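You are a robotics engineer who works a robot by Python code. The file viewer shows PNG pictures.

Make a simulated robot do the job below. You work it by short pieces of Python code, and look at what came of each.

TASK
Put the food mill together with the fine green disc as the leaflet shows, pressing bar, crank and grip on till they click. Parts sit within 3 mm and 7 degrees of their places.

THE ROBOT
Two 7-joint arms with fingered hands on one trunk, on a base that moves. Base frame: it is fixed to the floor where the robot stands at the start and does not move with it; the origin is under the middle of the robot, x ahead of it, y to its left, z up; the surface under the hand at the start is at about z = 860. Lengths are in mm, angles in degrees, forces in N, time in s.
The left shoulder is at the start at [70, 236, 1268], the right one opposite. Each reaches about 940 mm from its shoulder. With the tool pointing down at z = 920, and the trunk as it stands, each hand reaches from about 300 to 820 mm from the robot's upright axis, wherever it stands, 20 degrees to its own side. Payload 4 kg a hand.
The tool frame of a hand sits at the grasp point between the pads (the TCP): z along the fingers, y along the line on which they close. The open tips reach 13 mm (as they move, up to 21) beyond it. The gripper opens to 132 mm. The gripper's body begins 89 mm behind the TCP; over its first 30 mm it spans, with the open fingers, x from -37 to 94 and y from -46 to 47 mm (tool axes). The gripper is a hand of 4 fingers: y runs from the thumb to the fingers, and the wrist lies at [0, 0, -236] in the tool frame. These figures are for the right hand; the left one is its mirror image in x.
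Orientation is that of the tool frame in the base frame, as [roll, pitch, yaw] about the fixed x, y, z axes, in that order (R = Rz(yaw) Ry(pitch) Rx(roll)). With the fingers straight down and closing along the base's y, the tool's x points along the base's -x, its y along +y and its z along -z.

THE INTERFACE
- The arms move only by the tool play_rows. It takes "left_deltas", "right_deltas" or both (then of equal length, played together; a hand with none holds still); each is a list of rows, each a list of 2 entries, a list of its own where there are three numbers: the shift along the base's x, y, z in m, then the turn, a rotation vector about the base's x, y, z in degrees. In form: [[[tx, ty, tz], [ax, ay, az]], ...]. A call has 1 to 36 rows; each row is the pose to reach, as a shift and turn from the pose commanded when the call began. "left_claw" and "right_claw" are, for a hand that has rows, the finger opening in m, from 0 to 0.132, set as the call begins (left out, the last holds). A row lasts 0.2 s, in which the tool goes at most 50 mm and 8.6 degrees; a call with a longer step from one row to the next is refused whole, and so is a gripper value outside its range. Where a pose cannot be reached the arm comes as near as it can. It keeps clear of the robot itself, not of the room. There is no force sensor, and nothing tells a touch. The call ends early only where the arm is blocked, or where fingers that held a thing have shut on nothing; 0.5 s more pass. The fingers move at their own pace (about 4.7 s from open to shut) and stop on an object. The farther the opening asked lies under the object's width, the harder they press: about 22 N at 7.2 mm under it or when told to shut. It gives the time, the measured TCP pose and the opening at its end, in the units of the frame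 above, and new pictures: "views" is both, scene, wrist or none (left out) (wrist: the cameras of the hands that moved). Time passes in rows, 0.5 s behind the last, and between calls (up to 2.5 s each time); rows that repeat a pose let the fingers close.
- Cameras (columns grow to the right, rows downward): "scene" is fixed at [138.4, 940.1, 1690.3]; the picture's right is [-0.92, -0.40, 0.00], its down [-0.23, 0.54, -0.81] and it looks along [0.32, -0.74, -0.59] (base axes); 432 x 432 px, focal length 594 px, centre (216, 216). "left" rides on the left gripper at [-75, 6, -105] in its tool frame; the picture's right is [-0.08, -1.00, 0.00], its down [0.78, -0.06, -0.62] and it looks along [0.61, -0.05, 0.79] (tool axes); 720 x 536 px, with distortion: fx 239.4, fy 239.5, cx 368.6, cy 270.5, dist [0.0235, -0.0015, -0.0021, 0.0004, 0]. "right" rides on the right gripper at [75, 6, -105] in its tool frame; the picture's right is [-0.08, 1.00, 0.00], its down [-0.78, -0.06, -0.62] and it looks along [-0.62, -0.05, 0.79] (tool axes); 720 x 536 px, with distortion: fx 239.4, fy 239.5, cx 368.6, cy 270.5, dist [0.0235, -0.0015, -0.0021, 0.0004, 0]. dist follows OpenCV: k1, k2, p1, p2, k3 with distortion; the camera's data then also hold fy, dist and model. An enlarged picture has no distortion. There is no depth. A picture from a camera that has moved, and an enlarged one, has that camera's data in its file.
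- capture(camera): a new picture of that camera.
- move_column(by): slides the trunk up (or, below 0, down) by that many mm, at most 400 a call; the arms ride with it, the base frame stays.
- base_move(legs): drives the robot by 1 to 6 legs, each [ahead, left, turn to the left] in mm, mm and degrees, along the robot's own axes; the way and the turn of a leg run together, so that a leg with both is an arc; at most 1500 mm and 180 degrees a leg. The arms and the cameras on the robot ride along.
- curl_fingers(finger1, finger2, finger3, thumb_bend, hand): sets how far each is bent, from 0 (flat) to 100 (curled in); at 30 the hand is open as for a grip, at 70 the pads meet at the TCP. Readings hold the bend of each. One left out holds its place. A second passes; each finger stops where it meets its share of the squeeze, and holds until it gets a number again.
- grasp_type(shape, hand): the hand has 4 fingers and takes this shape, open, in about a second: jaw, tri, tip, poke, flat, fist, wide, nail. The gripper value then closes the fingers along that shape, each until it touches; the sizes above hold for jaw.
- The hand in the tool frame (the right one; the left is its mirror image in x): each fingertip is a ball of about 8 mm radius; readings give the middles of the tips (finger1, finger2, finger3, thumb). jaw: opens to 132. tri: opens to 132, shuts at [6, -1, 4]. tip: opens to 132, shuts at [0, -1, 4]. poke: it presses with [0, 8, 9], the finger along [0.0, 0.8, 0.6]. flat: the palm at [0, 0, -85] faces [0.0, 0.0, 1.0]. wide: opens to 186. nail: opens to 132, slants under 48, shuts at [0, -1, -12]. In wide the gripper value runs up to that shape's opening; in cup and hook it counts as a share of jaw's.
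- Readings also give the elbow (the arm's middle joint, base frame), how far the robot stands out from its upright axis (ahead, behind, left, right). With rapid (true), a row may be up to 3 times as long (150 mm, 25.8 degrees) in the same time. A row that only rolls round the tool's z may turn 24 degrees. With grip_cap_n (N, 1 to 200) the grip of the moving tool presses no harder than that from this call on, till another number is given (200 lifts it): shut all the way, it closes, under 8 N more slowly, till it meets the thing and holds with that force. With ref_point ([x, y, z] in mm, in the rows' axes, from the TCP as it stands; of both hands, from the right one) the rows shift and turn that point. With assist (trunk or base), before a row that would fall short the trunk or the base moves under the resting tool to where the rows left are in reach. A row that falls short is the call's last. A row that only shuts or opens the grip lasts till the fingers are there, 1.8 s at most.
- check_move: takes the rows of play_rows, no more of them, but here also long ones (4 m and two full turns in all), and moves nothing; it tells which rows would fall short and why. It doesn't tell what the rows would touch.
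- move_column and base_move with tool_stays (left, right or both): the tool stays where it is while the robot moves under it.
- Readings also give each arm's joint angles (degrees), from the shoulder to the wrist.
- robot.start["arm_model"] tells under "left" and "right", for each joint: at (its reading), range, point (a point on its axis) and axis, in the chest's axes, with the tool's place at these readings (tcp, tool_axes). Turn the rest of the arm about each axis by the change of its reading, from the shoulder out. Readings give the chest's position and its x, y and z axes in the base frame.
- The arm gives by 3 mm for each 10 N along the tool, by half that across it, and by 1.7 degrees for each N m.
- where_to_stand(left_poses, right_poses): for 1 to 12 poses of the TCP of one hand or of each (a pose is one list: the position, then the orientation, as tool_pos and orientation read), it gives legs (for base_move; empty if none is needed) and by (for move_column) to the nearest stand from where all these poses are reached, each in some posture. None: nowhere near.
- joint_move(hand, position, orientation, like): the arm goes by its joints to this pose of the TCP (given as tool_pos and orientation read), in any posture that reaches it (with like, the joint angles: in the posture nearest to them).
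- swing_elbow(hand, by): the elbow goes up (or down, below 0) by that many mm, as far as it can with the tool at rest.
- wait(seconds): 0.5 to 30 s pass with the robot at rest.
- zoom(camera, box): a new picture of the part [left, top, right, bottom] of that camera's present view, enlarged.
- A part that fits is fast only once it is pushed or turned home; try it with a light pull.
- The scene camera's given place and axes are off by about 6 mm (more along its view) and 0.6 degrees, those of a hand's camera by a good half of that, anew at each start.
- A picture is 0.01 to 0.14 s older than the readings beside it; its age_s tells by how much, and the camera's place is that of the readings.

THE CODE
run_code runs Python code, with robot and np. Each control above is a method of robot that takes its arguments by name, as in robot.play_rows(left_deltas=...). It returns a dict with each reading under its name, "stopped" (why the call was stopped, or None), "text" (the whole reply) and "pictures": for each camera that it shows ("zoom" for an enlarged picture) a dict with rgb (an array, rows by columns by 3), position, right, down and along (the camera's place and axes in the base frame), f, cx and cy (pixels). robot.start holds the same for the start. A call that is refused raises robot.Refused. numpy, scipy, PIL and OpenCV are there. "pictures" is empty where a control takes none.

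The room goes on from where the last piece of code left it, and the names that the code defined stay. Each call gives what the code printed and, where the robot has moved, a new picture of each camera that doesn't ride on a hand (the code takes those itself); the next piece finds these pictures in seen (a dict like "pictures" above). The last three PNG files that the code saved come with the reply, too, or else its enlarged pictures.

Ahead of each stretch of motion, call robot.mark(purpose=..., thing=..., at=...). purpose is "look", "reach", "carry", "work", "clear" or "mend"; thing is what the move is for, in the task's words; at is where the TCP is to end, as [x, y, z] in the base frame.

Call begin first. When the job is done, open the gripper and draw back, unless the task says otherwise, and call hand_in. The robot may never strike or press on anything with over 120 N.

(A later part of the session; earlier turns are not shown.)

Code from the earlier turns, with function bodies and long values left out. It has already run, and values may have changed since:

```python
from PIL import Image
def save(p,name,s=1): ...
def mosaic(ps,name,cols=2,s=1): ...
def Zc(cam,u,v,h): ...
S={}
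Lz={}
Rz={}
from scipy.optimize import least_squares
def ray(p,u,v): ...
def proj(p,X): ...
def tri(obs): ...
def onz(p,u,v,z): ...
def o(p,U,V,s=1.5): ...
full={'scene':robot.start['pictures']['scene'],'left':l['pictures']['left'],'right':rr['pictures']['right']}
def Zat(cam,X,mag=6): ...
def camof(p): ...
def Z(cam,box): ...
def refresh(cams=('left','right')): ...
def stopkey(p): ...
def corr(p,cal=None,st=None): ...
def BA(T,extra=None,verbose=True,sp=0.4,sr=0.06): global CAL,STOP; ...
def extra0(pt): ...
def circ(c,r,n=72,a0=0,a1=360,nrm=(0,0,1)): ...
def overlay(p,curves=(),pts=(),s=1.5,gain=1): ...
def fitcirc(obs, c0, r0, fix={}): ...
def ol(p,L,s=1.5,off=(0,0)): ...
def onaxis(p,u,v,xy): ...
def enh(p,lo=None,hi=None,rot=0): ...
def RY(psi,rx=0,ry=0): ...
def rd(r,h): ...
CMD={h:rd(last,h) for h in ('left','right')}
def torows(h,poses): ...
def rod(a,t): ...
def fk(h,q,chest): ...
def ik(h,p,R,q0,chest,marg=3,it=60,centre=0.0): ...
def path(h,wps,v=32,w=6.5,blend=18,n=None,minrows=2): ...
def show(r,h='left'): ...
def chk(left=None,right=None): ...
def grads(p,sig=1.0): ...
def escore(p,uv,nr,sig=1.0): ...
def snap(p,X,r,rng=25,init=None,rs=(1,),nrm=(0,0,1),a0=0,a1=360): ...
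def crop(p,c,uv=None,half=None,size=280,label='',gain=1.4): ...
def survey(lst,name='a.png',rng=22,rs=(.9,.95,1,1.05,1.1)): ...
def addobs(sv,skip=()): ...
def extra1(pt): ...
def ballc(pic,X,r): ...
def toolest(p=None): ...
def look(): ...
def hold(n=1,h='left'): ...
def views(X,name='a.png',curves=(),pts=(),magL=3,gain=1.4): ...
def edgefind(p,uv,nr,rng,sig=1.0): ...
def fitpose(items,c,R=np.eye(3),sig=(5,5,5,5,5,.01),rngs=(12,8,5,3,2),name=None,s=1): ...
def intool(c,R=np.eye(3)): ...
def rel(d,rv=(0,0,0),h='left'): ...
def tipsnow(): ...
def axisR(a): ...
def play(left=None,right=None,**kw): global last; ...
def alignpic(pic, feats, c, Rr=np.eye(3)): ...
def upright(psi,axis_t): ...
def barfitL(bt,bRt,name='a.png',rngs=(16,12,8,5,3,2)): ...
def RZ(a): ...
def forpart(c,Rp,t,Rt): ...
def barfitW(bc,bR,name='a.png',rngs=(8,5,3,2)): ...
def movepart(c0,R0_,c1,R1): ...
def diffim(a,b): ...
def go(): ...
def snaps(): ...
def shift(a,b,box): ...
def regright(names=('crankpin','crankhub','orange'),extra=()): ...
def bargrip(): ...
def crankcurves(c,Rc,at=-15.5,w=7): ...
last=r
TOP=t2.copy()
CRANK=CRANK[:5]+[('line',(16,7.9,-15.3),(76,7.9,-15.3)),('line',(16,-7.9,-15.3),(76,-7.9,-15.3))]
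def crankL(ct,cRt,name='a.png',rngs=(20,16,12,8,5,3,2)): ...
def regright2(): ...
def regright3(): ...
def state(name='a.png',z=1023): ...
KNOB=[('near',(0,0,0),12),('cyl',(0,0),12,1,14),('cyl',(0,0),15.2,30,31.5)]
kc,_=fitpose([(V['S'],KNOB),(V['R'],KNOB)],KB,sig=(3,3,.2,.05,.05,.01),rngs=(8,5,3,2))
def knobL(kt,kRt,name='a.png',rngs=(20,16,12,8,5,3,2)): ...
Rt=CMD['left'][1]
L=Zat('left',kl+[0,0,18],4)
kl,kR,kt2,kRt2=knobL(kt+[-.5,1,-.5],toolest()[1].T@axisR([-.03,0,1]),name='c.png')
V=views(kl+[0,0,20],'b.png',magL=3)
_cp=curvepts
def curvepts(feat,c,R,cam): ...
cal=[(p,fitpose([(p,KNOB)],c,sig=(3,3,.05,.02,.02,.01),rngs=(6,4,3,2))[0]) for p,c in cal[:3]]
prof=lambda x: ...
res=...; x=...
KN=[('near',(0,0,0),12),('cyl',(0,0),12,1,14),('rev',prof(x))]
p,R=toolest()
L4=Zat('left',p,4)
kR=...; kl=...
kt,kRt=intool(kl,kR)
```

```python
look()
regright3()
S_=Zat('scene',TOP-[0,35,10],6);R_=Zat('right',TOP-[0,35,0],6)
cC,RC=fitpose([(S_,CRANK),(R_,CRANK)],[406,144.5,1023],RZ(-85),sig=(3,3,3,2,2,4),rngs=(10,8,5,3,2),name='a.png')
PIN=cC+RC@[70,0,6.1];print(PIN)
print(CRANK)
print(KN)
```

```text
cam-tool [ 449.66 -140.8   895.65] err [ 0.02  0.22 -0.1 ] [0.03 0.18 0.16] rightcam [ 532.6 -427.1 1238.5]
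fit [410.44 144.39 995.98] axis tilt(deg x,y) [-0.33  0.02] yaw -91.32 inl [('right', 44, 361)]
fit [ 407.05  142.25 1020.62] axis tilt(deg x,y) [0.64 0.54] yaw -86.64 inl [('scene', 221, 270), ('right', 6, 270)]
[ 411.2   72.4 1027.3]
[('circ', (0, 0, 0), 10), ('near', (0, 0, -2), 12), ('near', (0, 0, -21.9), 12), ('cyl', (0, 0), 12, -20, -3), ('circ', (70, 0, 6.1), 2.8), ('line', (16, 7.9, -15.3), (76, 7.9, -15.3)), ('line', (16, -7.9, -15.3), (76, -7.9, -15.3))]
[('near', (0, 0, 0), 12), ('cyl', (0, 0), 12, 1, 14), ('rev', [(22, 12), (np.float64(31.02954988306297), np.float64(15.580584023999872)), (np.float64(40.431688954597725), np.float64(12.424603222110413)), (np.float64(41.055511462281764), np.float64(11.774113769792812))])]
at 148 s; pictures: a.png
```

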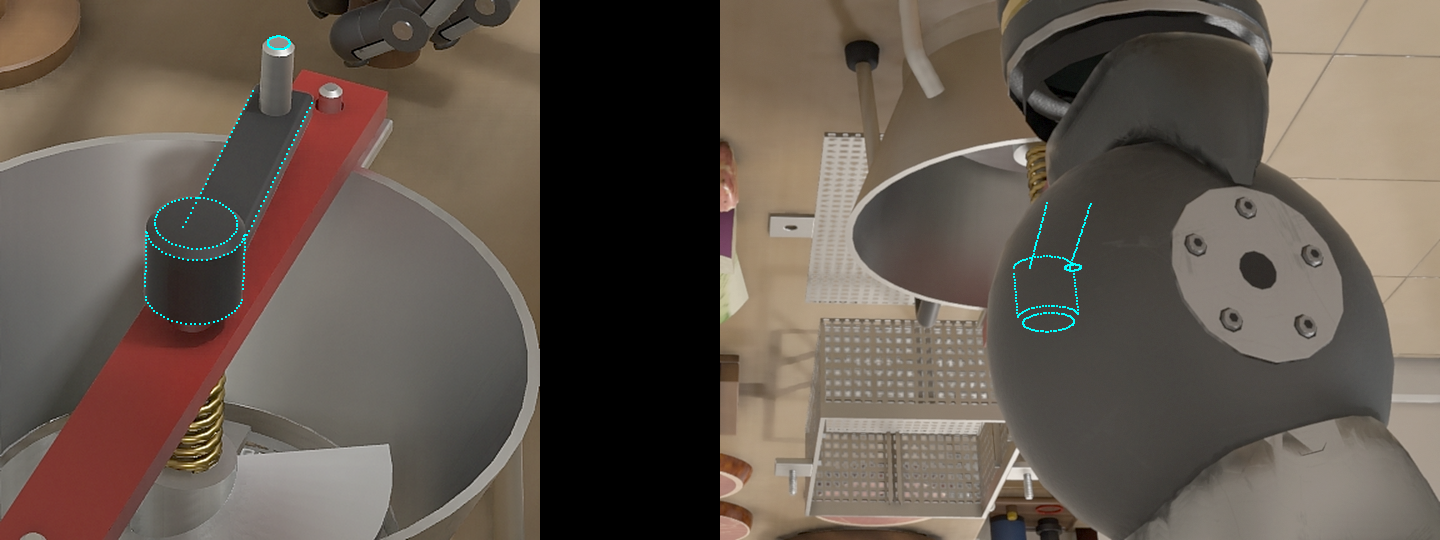

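```python
cC,RC=fitpose([(S_,CRANK)],[406,144.5,1023.1],RZ(-86),sig=(.5,.3,.05,.3,.3,4),rngs=(10,8,5,3,2),name='a.png')
PIN=cC+RC@[70,0,6.1]
np.set_printoptions(precision=2,suppress=True)
print(PIN)
print(kRt)
Rh=upright(88,kRt[:,2]);print(Rh, Rh@kRt[:,2])
ph=PIN+[0,0,9]-Rh@kt;print(ph)
p0=CMD['left'][0]
P=path('left',[(p0+[0,0,60],CMD['left'][1]),([440,-90,1070],Rh),(ph+[0,-15,14],Rh),(ph,Rh)],v=30,blend=18)
for p,R in P: print(p,(p+R@kt))
chk(left=P)
print(last['text'])
mosaic([overlay(full['left'],s=1),overlay(robot.capture(camera='scene')['pictures']['scene'] if False else Zat('scene',[430,0,950],2),s=1.25)],'b.png',2)
```

```text
fit [ 405.96  145.   1023.09] axis tilt(deg x,y) [0.11 0.16] yaw -86.56 inl [('scene', 222, 270)]
[ 410.17   75.14 1029.37]
[[-0.03 -1.    0.02]
 [-1.    0.03  0.04]
 [-0.04 -0.01 -1.  ]]
[[-0.03 -1.   -0.04]
 [-1.    0.04 -0.01]
 [ 0.02  0.04 -1.  ]] [-0. -0.  1.]
[ 415.26   70.62 1055.69]
[ 449.64 -141.01  903.22] [ 445.23 -136.24  885.78]
[ 449.61 -140.88  925.4 ] [ 445.2  -136.1   907.96]
[ 449.12 -138.26  954.3 ] [ 444.67 -133.5   936.87]
[ 447.4  -129.2   981.78] [ 442.84 -124.48  964.37]
[ 445.17 -117.39 1008.65] [ 440.45 -112.73  991.27]
[ 442.9  -105.34 1035.38] [ 438.02 -100.74 1018.03]
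[ 440.31  -91.26 1058.9 ] [ 435.28  -86.71 1041.58]
[ 436.38  -68.63 1068.97] [ 431.29  -64.1  1051.65]
[ 431.54  -40.19 1069.88] [ 426.45  -35.66 1052.57]
[ 426.6   -11.13 1069.83] [ 421.51   -6.61 1052.51]
[ 421.68   17.9  1069.69] [ 416.59   22.42 1052.38]
[ 417.34   46.06 1067.23] [ 412.24   50.58 1049.92]
[ 415.59   64.81 1059.32] [ 410.5    69.33 1042.01]
[ 415.26   70.62 1055.69] [ 410.17   75.14 1038.37]
time: 147.5
left_tool_pos: [447.4, -141.0, 897.0]
left_orientation: [180.0, 0.1, -91.7]
left_finger_gap: 10.8
left_shape: tri
left_bend: [74.0, 63.0, 17.0, 66.0]
left_fingertips: [[-22.2, -1.2, 2.7], [-0.3, 19.2, 5.2], [22.9, 86.6, -0.1], [0.2, -15.8, 3.3]]
left_joint angles: [102.1, -14.6, -115.6, 82.2, -62.9, 15.1, 6.1]
left_elbow: [394.4, 120.6, 1325.6]
right_tool_pos: [530.7, -334.5, 1148.5]
right_orientation: [-178.9, 10.4, -82.8]
right_finger_gap: 131.8
right_shape: jaw
right_bend: [30.0, 30.0, 30.0, 30.0]
right_fingertips: [[23.3, 74.1, 5.1], [0.1, 74.1, 5.5], [-23.1, 73.5, 5.2], [0.0, -75.5, 3.5]]
right_joint angles: [-29.6, 139.0, 28.9, 97.7, -62.2, 46.5, -51.2]
right_elbow: [228.5, -450.2, 1493.5]
left joints allow a turn about the tool's z of: [90.0, -170.0]
trunk travel left (down, up): [-747.0, 193.0]
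robot x, y, heading: [-3.6, 0.9, -0.0]
stands out: [618.0, 288.0, 303.0, 539.0]
chest position: [4.9, -2.8, 1269.4]
chest axes: [[1.0, 0.0, -0.0035], [0.0, 1.0, 0.002], [0.0035, -0.002, 1.0]]
at 148 s; pictures: scene, a.png, b.png
```

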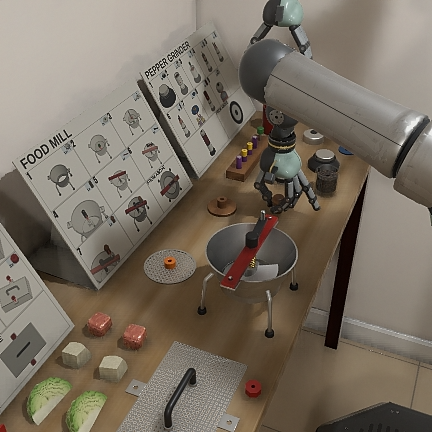

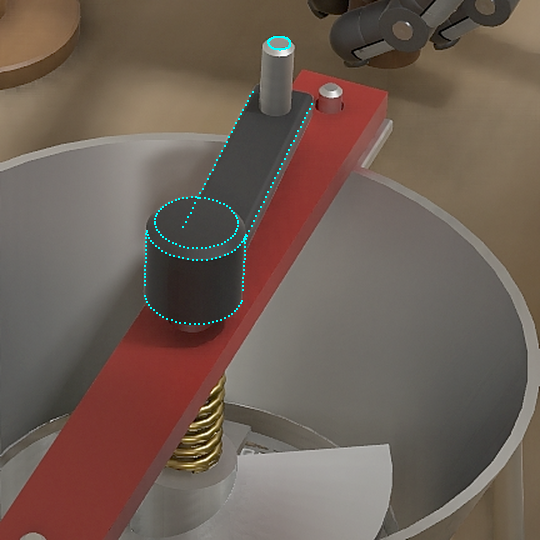

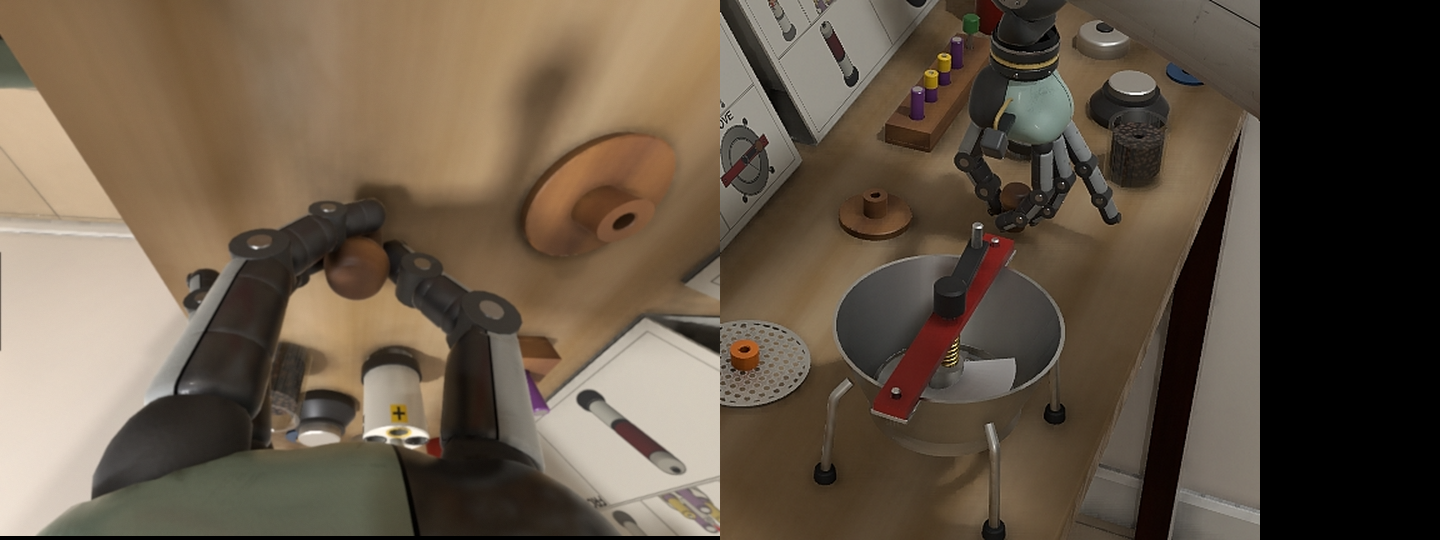

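```python
robot.mark(purpose='carry',thing='grip',at=[float(x) for x in (ph-[0,0,29])])
play(left=P)
look();regright3()
pt,Rt=toolest();ck0=pt+Rt@kt;Rk0=Rt@kRt;print('pred',ck0,np.degrees(Rk0[:2,2]))
V=views(PIN+[0,10,12],'a.png')
```

```text
left t 150.8 stopped None pos [ 414.    71.3 1054.9] err [-1.26  0.68 -0.79] roterr [ 0.   -0.33  0.19] gap 10.1
   tips [[-23.6, -0.2, 4.9], [-0.3, 19.2, 5.2], [22.9, 86.6, -0.1], [0.2, -15.8, 3.3]] bend [73.0, 63.0, 17.0, 66.0] q [123.0, 24.4, -108.6, 121.6, -69.2, 24.9, 4.9] elbow [347.2, 352.9, 1441.1] chest [4.2, -2.0, 1267.7]
cam-tool [ 414.79   71.52 1054.12] err [-0.47  0.9  -1.57] [-0.05 -0.2   0.12] rightcam [ 532.7 -427.  1238.4]
fit [405.01 144.39 994.03] axis tilt(deg x,y) [-0.33  0.02] yaw -91.32 inl [('right', 216, 361)]
pred [ 409.75   76.02 1036.78] [-0.2   0.05]
at 151 s; pictures: scene, a.png
```

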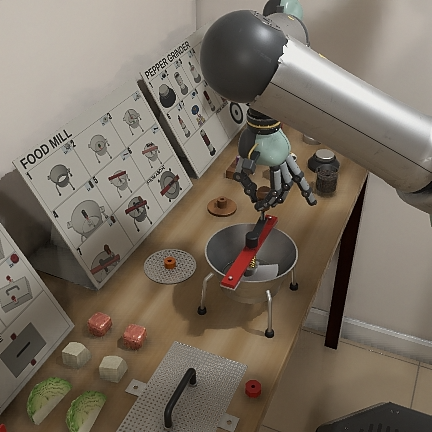

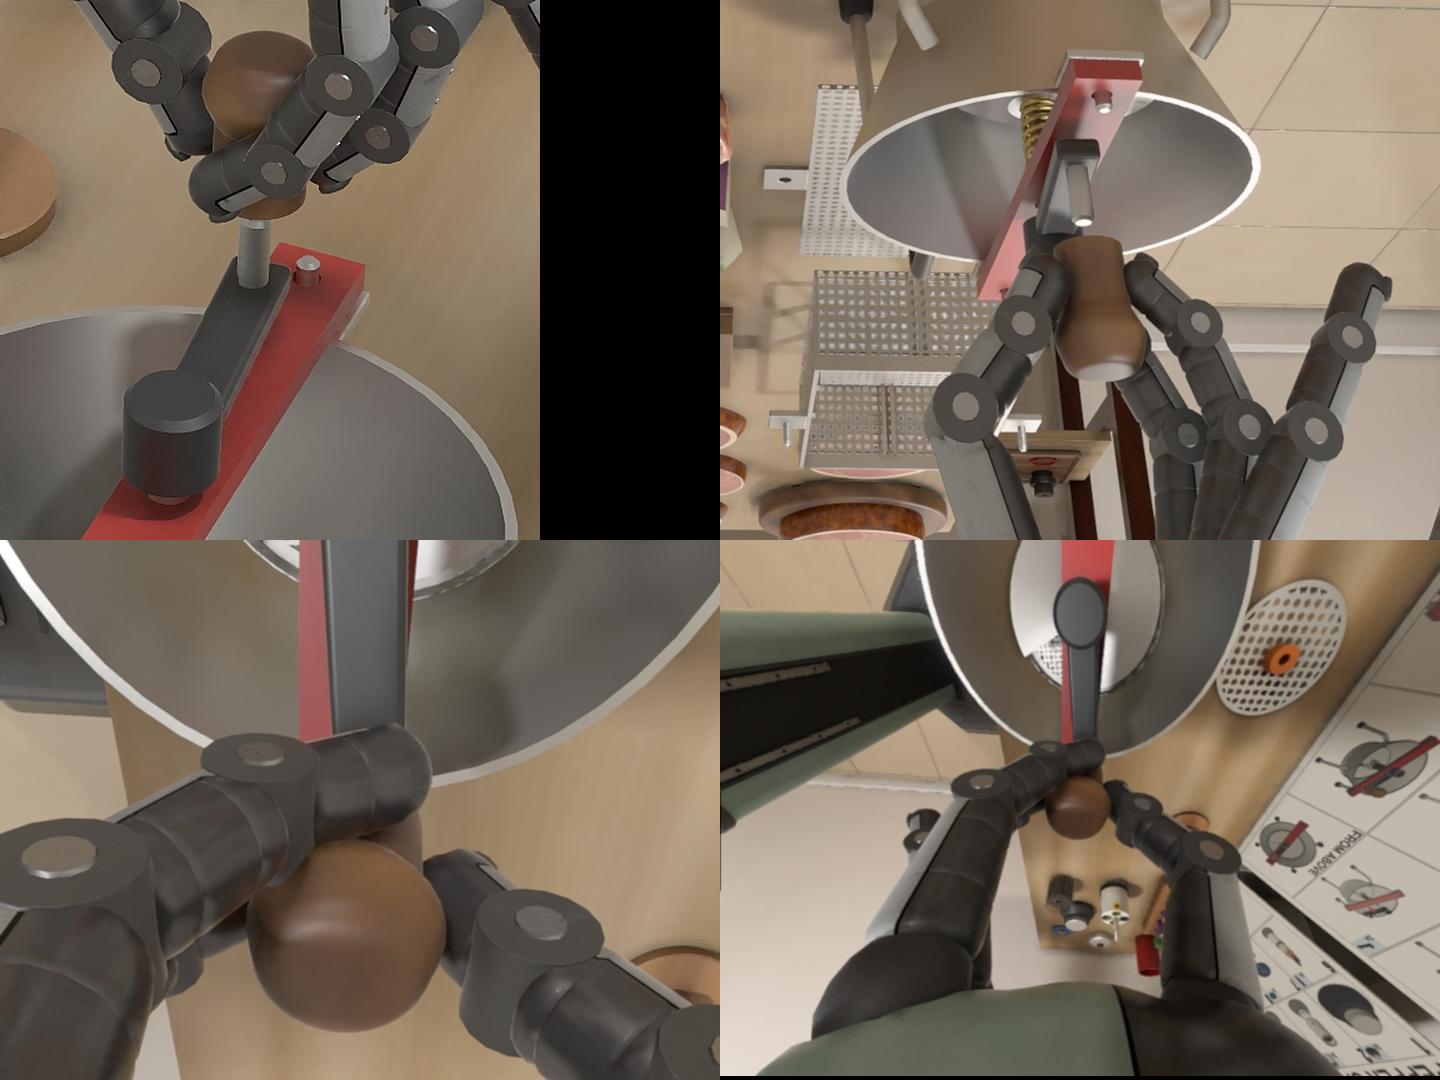

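```python
regright3()
V=views(PIN+[0,10,12],'c.png')
CR2=CRANK+[('cyl',(70,0),4,-12,3)]*2
cC,RC=fitpose([(V['S'],CR2),(V['R'],CR2)],cC,RC,sig=(2,2,2,1,1,2),rngs=(8,5,3,2),name='a.png')
PIN=cC+RC@[70,0,6.1];print('pin',PIN)
PINM=[('circ',(0,0,0),2.8),('cyl',(0,0),4,-18,-2)]
cp,_=fitpose([(S_,PINM),(V['R'],PINM)],PIN,np.eye(3),sig=(2,2,2,.3,.3,.01),rngs=(5,3,2))
ck,Rk=fitpose([(V['L'],KN),(V['S'],KN),(V['R'],KN)],ck0,Rk0,sig=(3,3,3,3,3,.01),rngs=(12,8,5,3,2),name='b.png')
ck2,Rk2=fitpose([(V['S'],KN),(V['R'],KN)],ck,Rk,sig=(3,3,3,3,3,.01),rngs=(8,5,3,2),name='c.png')
```

```text
fit [405.01 144.39 994.04] axis tilt(deg x,y) [-0.33  0.02] yaw -91.32 inl [('right', 215, 361)]
fit [ 405.92  145.11 1023.08] axis tilt(deg x,y) [ 0.29 -0.01] yaw -86.44 inl [('scene', 244, 330), ('right', 195, 330)]
pin [ 410.3    75.25 1029.15]
fit [ 410.32   74.93 1029.25] axis tilt(deg x,y) [ 0.   -0.03] yaw 0.0 inl [('scene', 79, 90), ('right', 87, 90)]
fit [ 410.08   76.57 1037.58] axis tilt(deg x,y) [-0.39  1.02] yaw -0.02 inl [('left', 60, 120), ('scene', 76, 120), ('right', 79, 120)]
fit [ 409.79   76.69 1037.79] axis tilt(deg x,y) [-0.78  0.98] yaw -0.02 inl [('scene', 80, 120), ('right', 93, 120)]
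at 151 s; pictures: a.png, b.png, c.png
```

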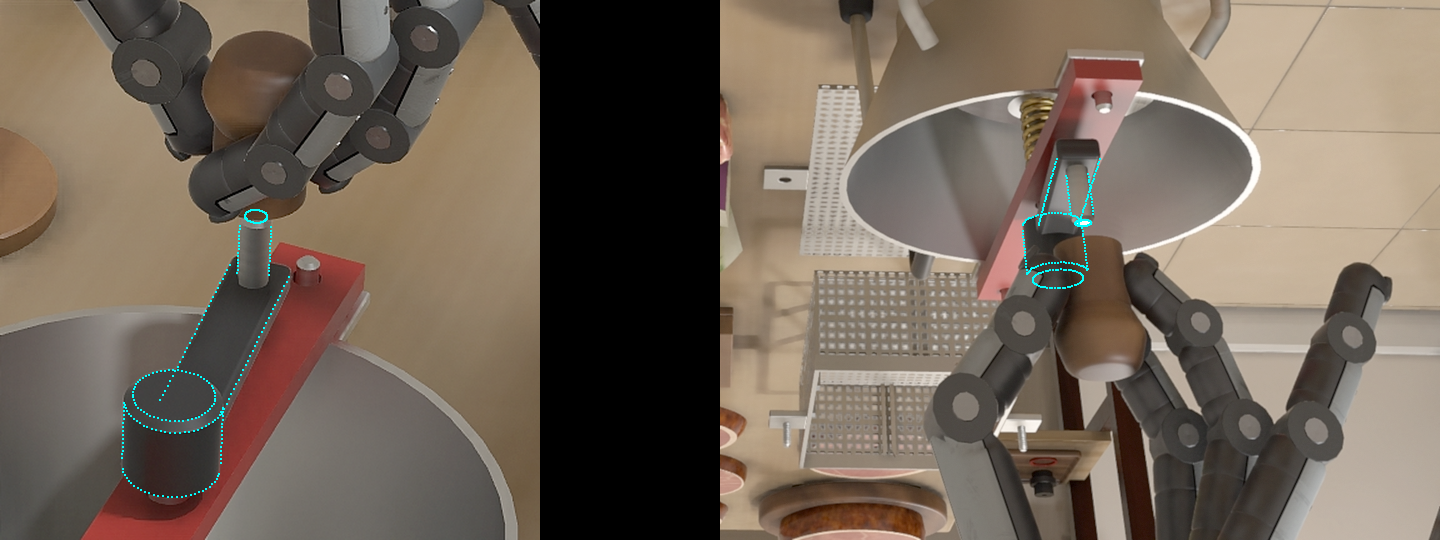

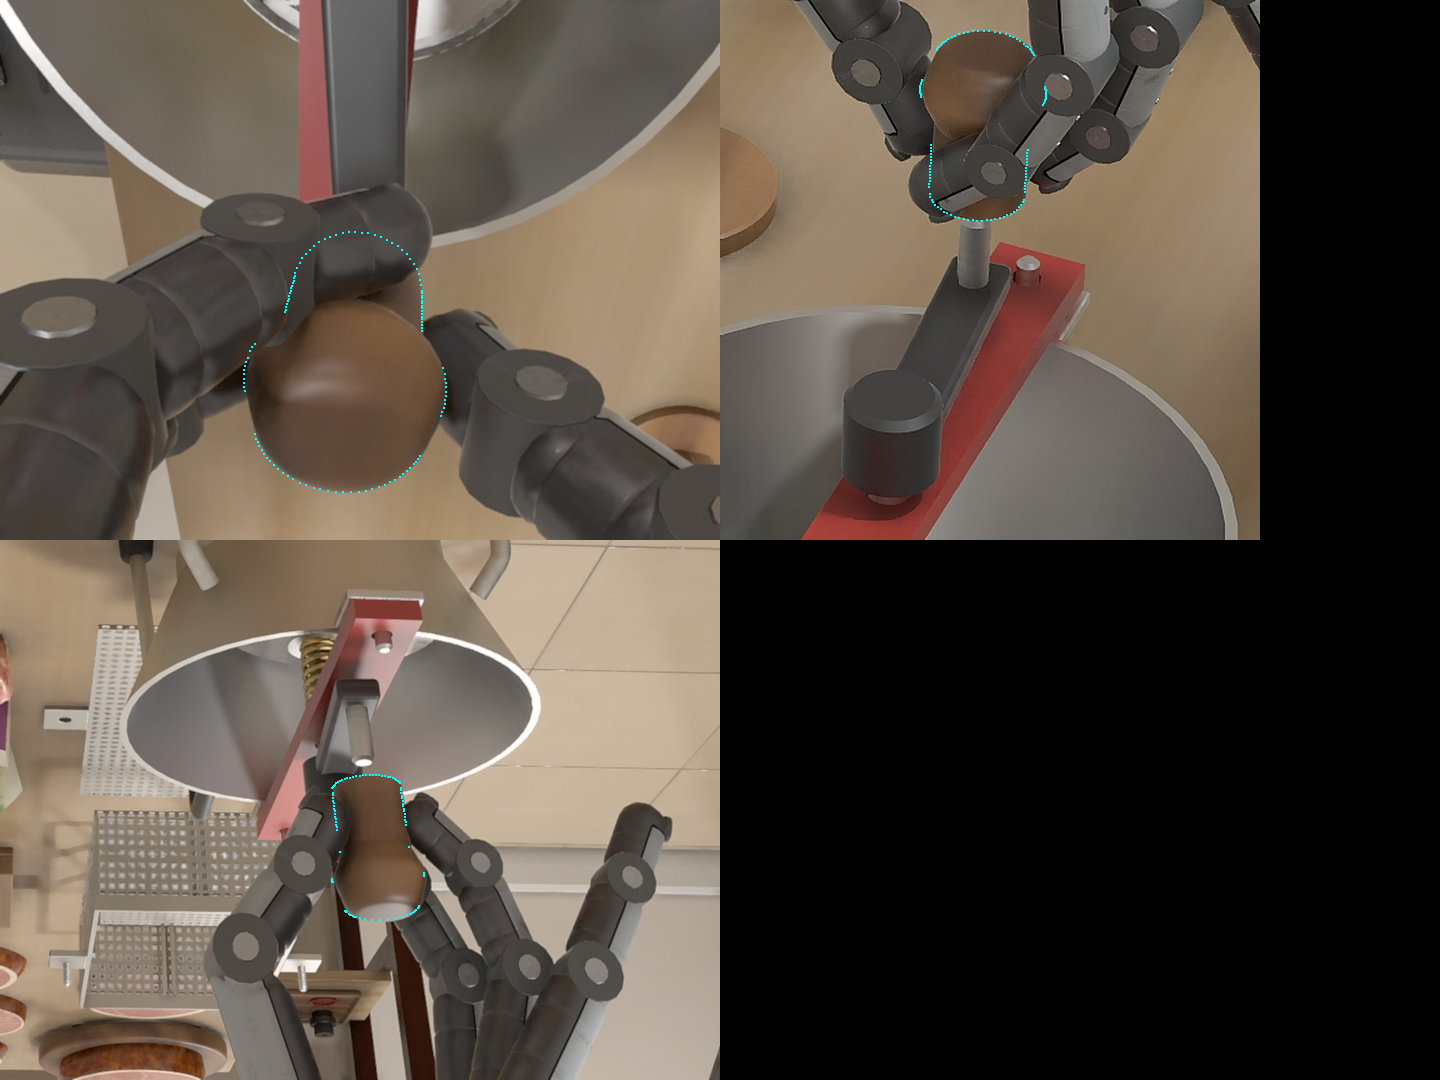

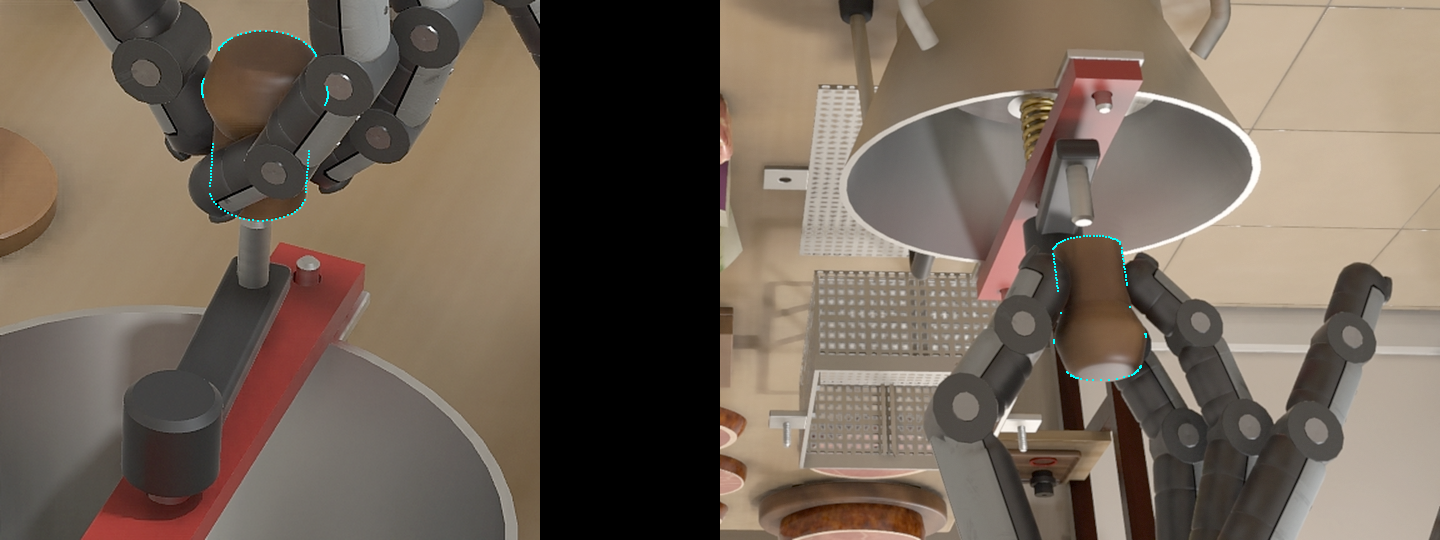

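```python
ck=np.array([409.9,76.65,1037.7]);Rk=axisR(np.array([np.radians(-.5),np.radians(1.0),1]))
print(Rk[:,2])
A=movepart(ck,Rk,[410.3,75.0,1032.5],np.eye(3));B=movepart(ck,Rk,[410.3,75.0,1022],np.eye(3))
robot.mark(purpose='carry',thing='grip',at=[float(x) for x in B[0]-[0,0,13]])
P=path('left',[A,B],v=3.5,blend=1)
play(left=P)
look();regright3()
V=views(PIN+[0,10,0],'c.png')
ck,Rk=fitpose([(V['L'],KN),(V['S'],KN),(V['R'],KN)],[410.3,75,1022],np.eye(3),sig=(3,3,3,3,3,.01),rngs=(12,8,5,3,2),name='b.png')
ck2,Rk2=fitpose([(V['S'],KN),(V['R'],KN)],ck,Rk,sig=(3,3,3,3,3,.01),rngs=(8,5,3,2))
print(intool(ck2,Rk2)[0])
```

```text
[-0.01  0.02  1.  ]
left t 152.7 stopped None pos [ 416.9   68.9 1040.9] err [1.08 0.25 1.07] roterr [-0.18 -0.25  0.18] gap 10.1
   tips [[-23.6, -0.2, 4.9], [-0.3, 19.2, 5.2], [22.9, 86.6, -0.1], [0.2, -15.8, 3.3]] bend [73.0, 63.0, 17.0, 66.0] q [121.4, 22.6, -109.6, 120.2, -69.2, 23.9, 4.8] elbow [358.8, 343.2, 1433.5] chest [4.2, -1.9, 1267.7]
cam-tool [ 416.44   67.91 1040.77] err [ 0.62 -0.74  0.94] [-0.17 -0.19  0.11] rightcam [ 532.7 -426.9 1238.5]
fit [405.16 144.39 993.93] axis tilt(deg x,y) [-0.33  0.02] yaw -91.32 inl [('right', 166, 361)]
fit [ 411.58   74.15 1024.12] axis tilt(deg x,y) [ 0.54 -1.95] yaw 0.01 inl [('left', 68, 120), ('scene', 68, 120), ('right', 87, 120)]
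fit [ 411.92   73.96 1024.04] axis tilt(deg x,y) [-0.41 -0.51] yaw 0.01 inl [('scene', 74, 120), ('right', 84, 120)]
[-5.93  3.97 16.92]
at 153 s; pictures: scene, c.png, b.png
```

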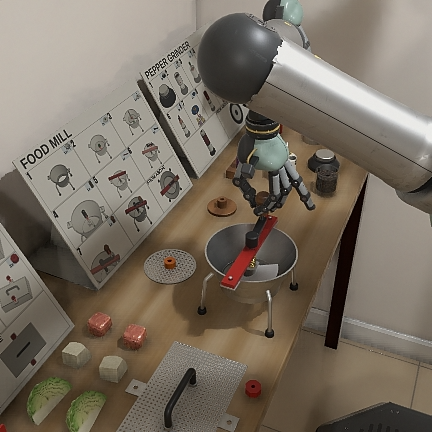

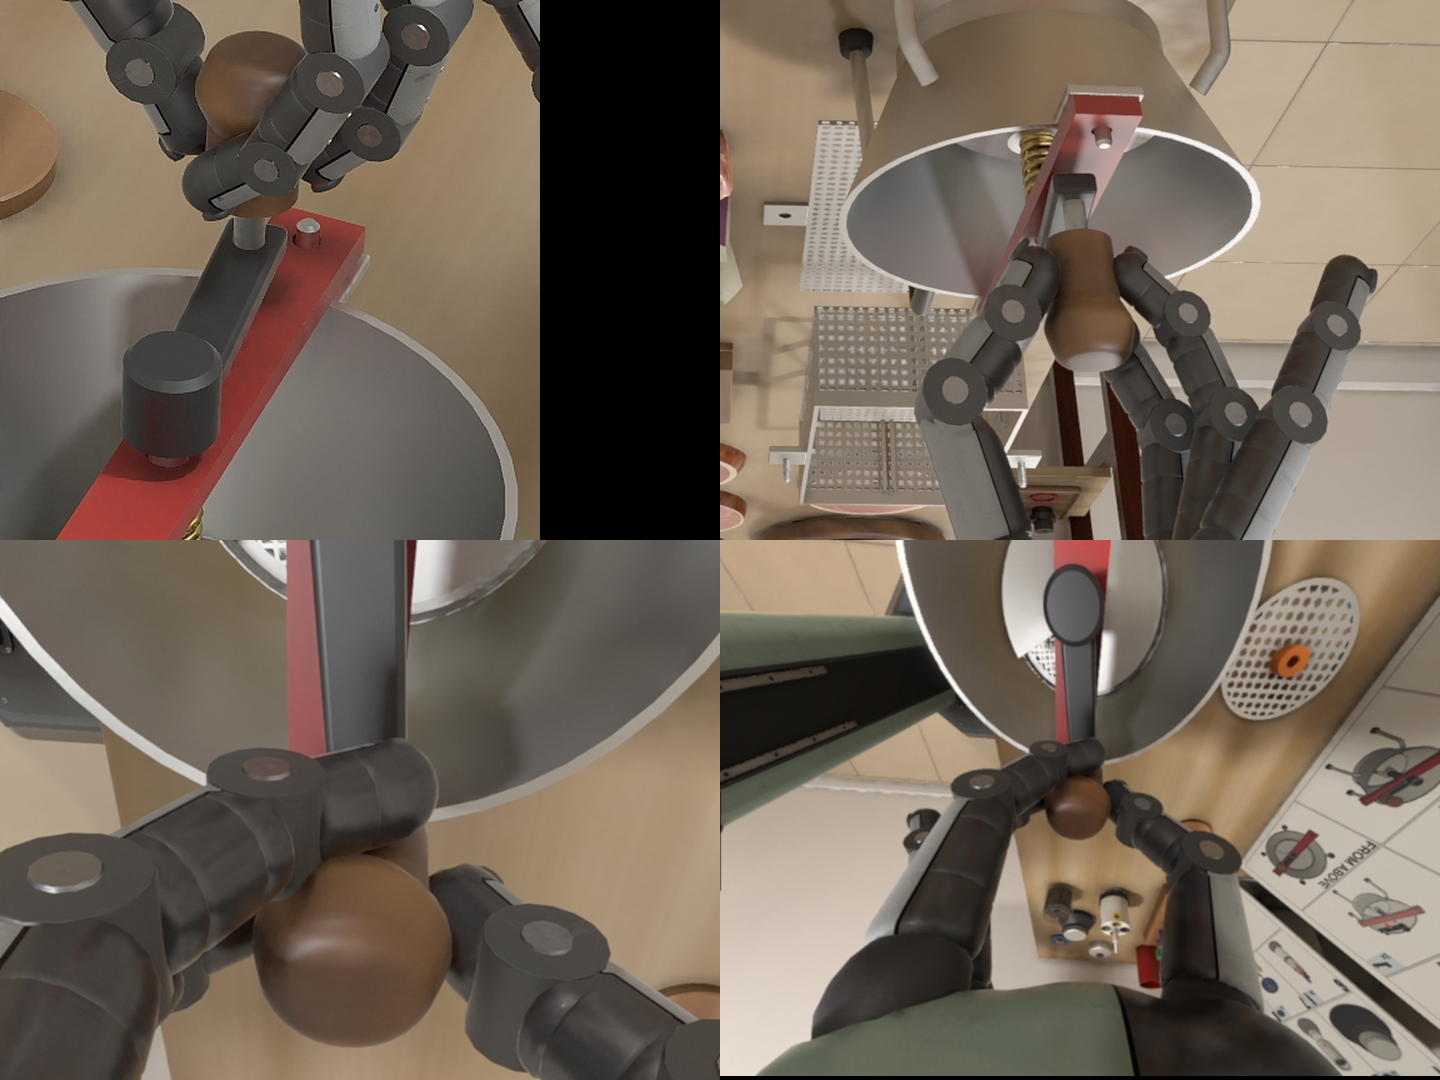

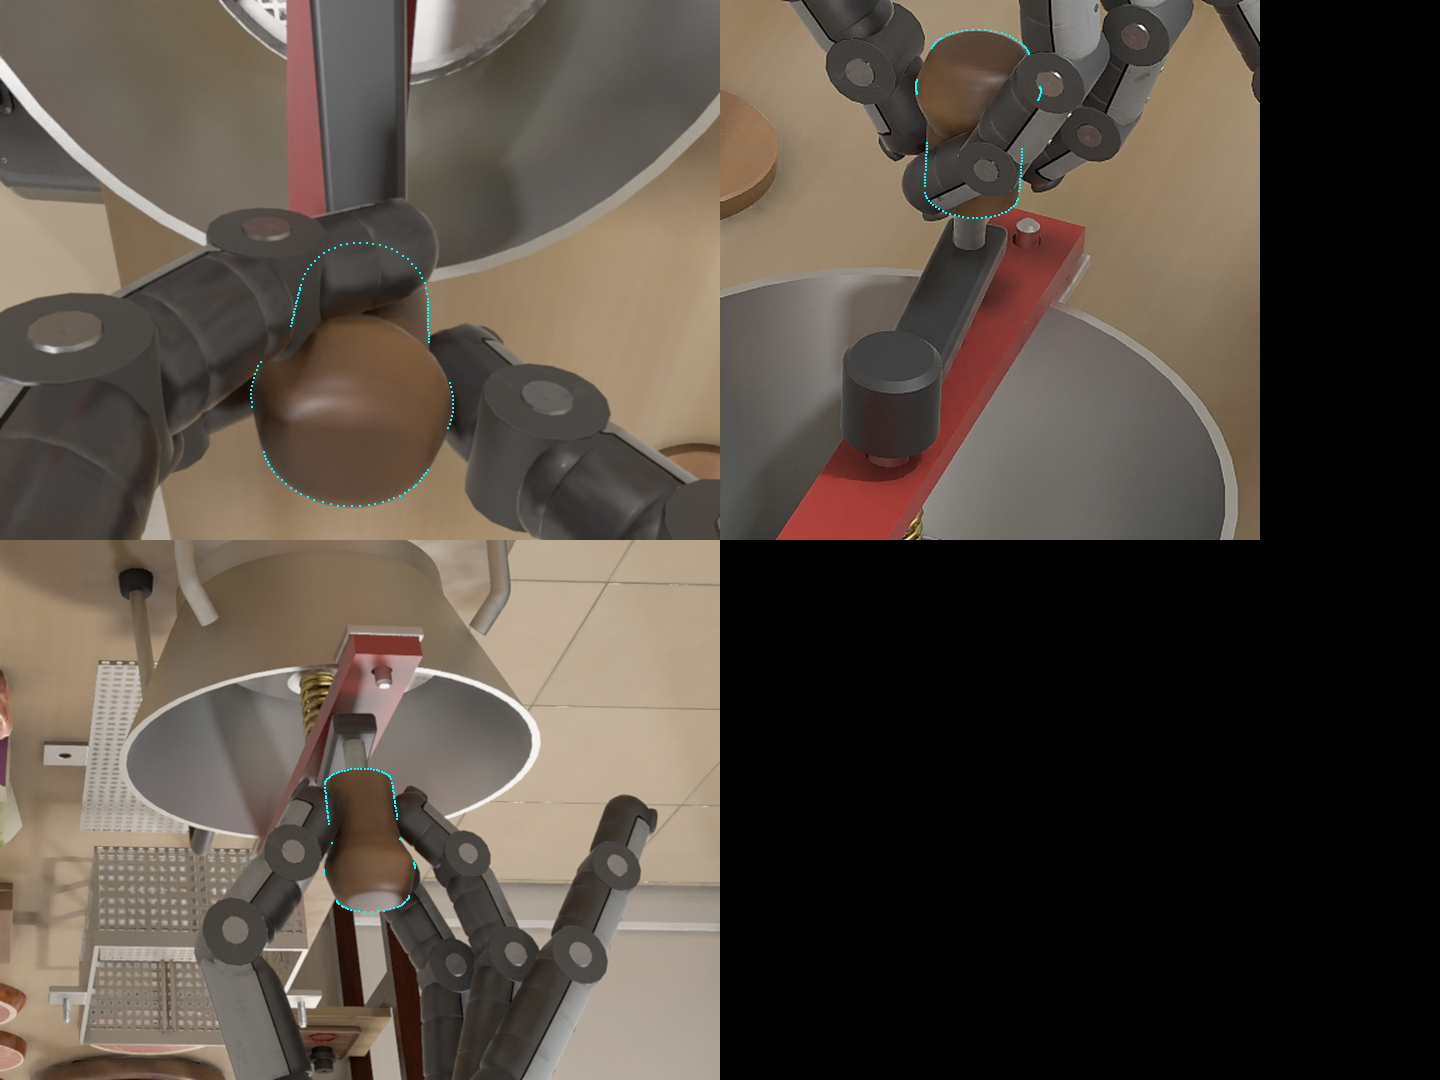

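```python
def snapk():
    return {'S':Zat('scene',[406,95,1005],6),'R':Zat('right',[406,85,1020],6),'B':Zat('scene',[406,144,930],3.5)}
K0=snapk()
A=rel([-.5,.6,-6]);B=rel([-5.4,.6,-13]);C=rel([-5.4,.6,-15])
robot.mark(purpose='work',thing='grip',at=[float(x) for x in C[0]])
play(left=path('left',[A,B,C],v=3.5,blend=1))
look();regright3()
def kfit(c0,name='b.png'):
    V=views(np.array([405,85,1022.]),'c.png')
    ck2,Rk2=fitpose([(V['S'],KN),(V['R'],KN)],c0,np.eye(3),sig=(3,3,3,3,3,.01),rngs=(12,8,5,3,2),name=name)
    print('in tool',intool(ck2,Rk2)[0])
    yw=np.degrees(np.arctan2(ck2[1]-145,ck2[0]-406))
    c,R=fitpose([(V['S'],CRANK[:4]+CRANK[5:]),(V['R'],CRANK[5:]+[('line',(79,-7,-15.3),(79,7,-15.3))][:0])],[406,145,1023.1],RZ(yw),sig=(1,1,.2,1,1,3),rngs=(8,5,3,2))
    return ck2,Rk2,V
pt,Rt=toolest();kt2=np.array([-5.7,4.2,16.8])
ck,Rk,V=kfit(pt+Rt@kt2);K1=snapk()
```

```text
left t 154.5 stopped None pos [ 410.2   68.9 1026. ] err [-0.22 -0.35  1.17] roterr [-0.18 -0.35  0.18] gap 10.5
   tips [[-23.6, -0.2, 4.9], [-0.3, 19.2, 5.2], [22.9, 86.6, -0.1], [0.2, -15.8, 3.3]] bend [73.0, 63.0, 17.0, 66.0] q [119.7, 22.5, -110.0, 121.5, -68.5, 21.5, 6.0] elbow [366.7, 339.0, 1422.9] chest [4.2, -2.1, 1267.7]
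cam-tool [ 409.88   68.55 1025.77] err [-0.54 -0.7   0.94] [-0.1  -0.22  0.17] rightcam [ 532.6 -427.1 1238.5]
fit [405.1  144.39 994.1 ] axis tilt(deg x,y) [-0.33  0.02] yaw -91.32 inl [('right', 153, 361)]
fit [ 406.07   72.9  1009.09] axis tilt(deg x,y) [-0.6   0.66] yaw 0.0 inl [('scene', 79, 120), ('right', 83, 120)]
in tool [-4.23  3.2  16.83]
fit [ 405.76  142.83 1023.11] axis tilt(deg x,y) [ 0.3  -0.83] yaw -89.43 inl [('scene', 172, 210), ('right', 17, 60)]
at 154 s; pictures: scene, c.png, b.png
```

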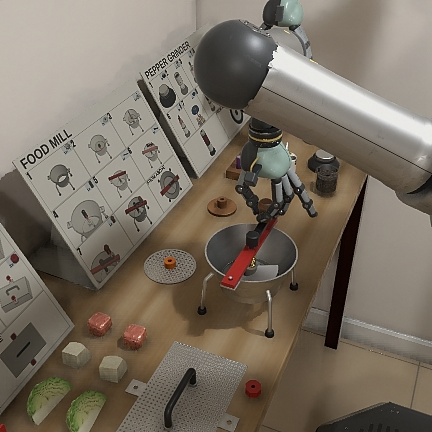

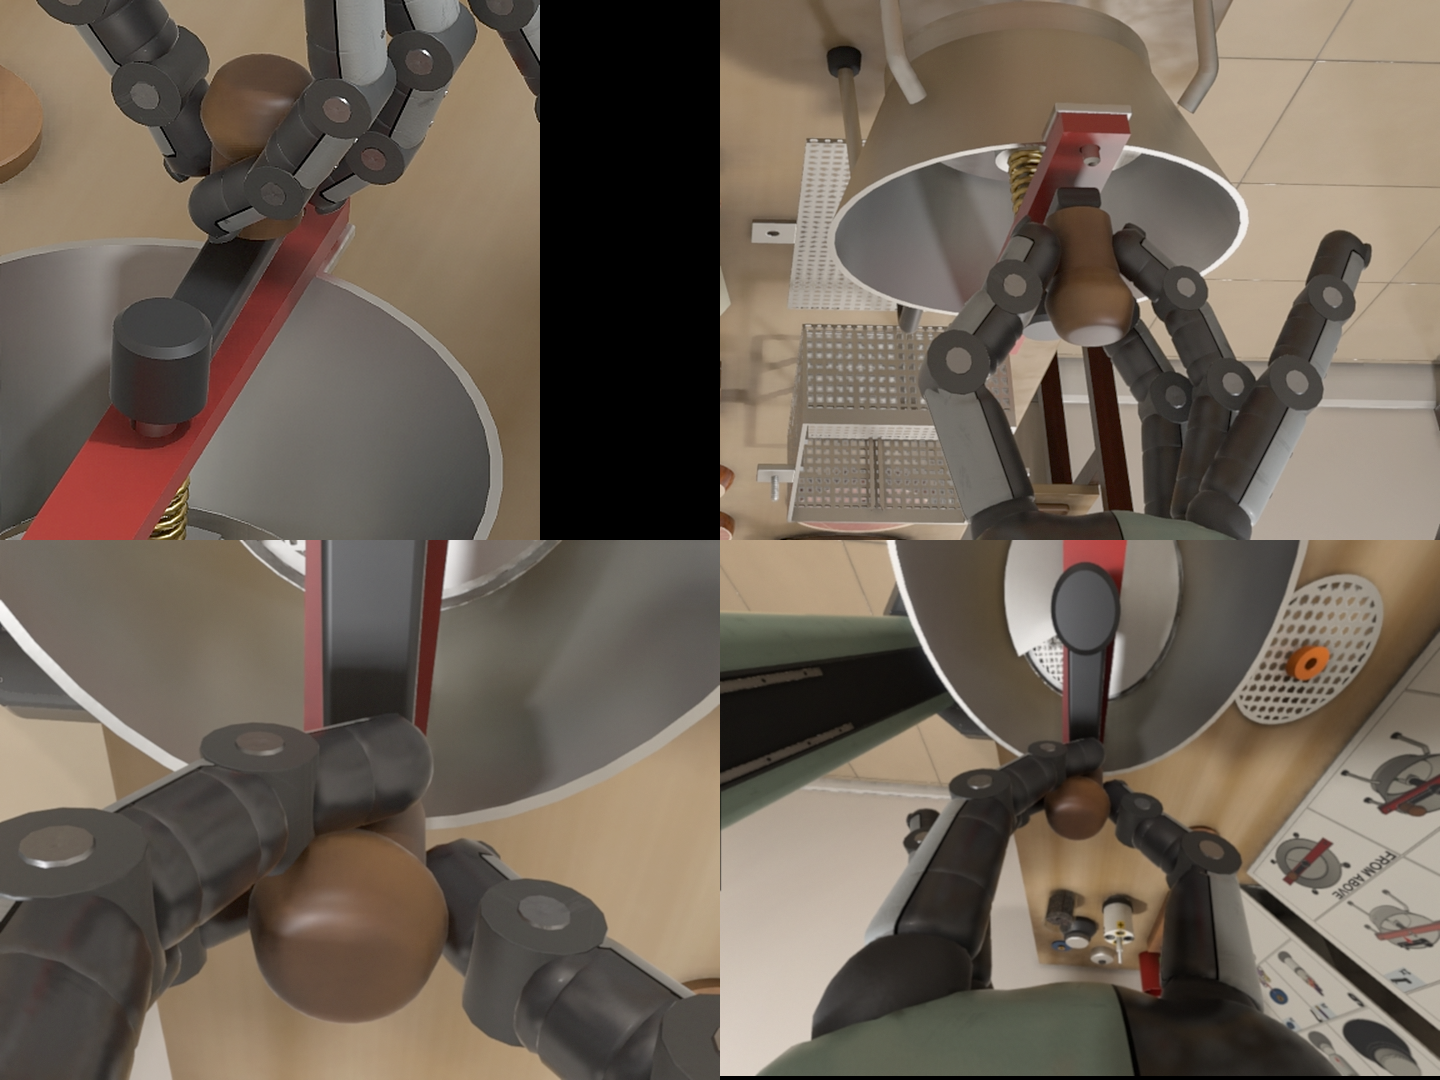

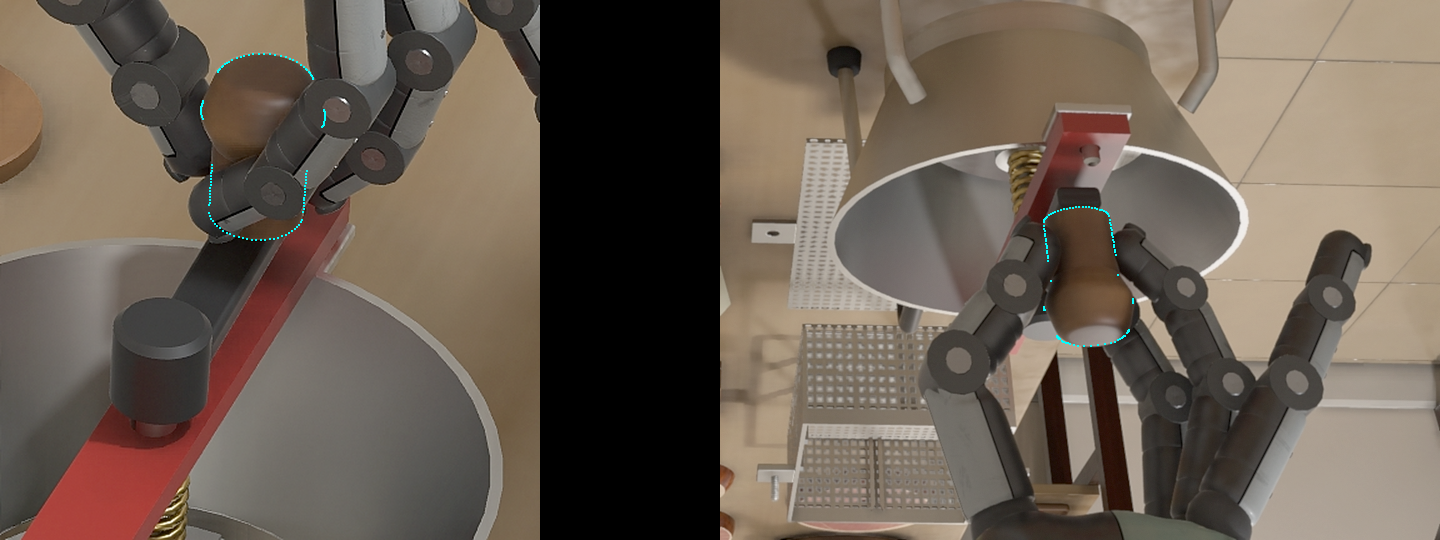

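```python
mosaic([overlay(diffim(K0[k],K1[k]),s=1.25 if k!='R' else 1) for k in K0],'a.png')
```

```text
Traceback (most recent call last):
  File "code84", line 2, in <module>
    mosaic([overlay(diffim(K0[k],K1[k]),s=1.25 if k!='R' else 1) for k in K0],'a.png')
            ~~~~~~~^^^^^^^^^^^^^^^^^^^^^^^^^^^^^^^^^^^^^^^^^^^^^
  File "code8", line 9, in overlay
    q=corr(p);im=Image.fromarray(np.clip(255*(np.asarray(p['rgb'])/255.)**(1/gain),0,255).astype('uint8'));im=im.resize((int(im.width*s),int(im.height*s)),Image.LANCZOS)
  File "code7", line 28, in corr
    e=(CAL if cal is None else cal)[p['cam']].copy()
                                    ~^^^^^^^
KeyError: 'cam'
at 154 s; pictures: none, as the robot has not moved
```

```python
def dshow(Ka,Kb,name='a.png'):
    ims=[]
    for k in Ka:
        im=Image.fromarray(diffim(Ka[k],Kb[k])['rgb'].astype('uint8'));s=1.25 if k!='R' else 1
        ims.append(im.resize((int(im.width*s),int(im.height*s)),Image.LANCZOS))
    mosaic(ims,name)
dshow(K0,K1)
```

```text
Traceback (most recent call last):
  File "code85", line 8, in <module>
    dshow(K0,K1)
    ~~~~~^^^^^^^
  File "code85", line 7, in dshow
    mosaic(ims,name)
    ~~~~~~^^^^^^^^^^
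  File "code2", line 5, in mosaic
    ims=[Image.fromarray(np.asarray(p['rgb']).astype('uint8')) for p in ps]
                                    ~^^^^^^^
TypeError: 'Image' object is not subscriptable
at 154 s; pictures: none, as the robot has not moved
```

```python
def dshow(Ka,Kb,name='a.png'):
    ims=[]
    for k in Ka:
        im=Image.fromarray(diffim(Ka[k],Kb[k])['rgb'].astype('uint8'));s=1.25 if k!='R' else 1
        ims.append({'rgb':np.asarray(im.resize((int(im.width*s),int(im.height*s)),Image.LANCZOS))})
    mosaic(ims,name)
dshow(K0,K1)
```

```text
at 154 s; pictures: a.png
```

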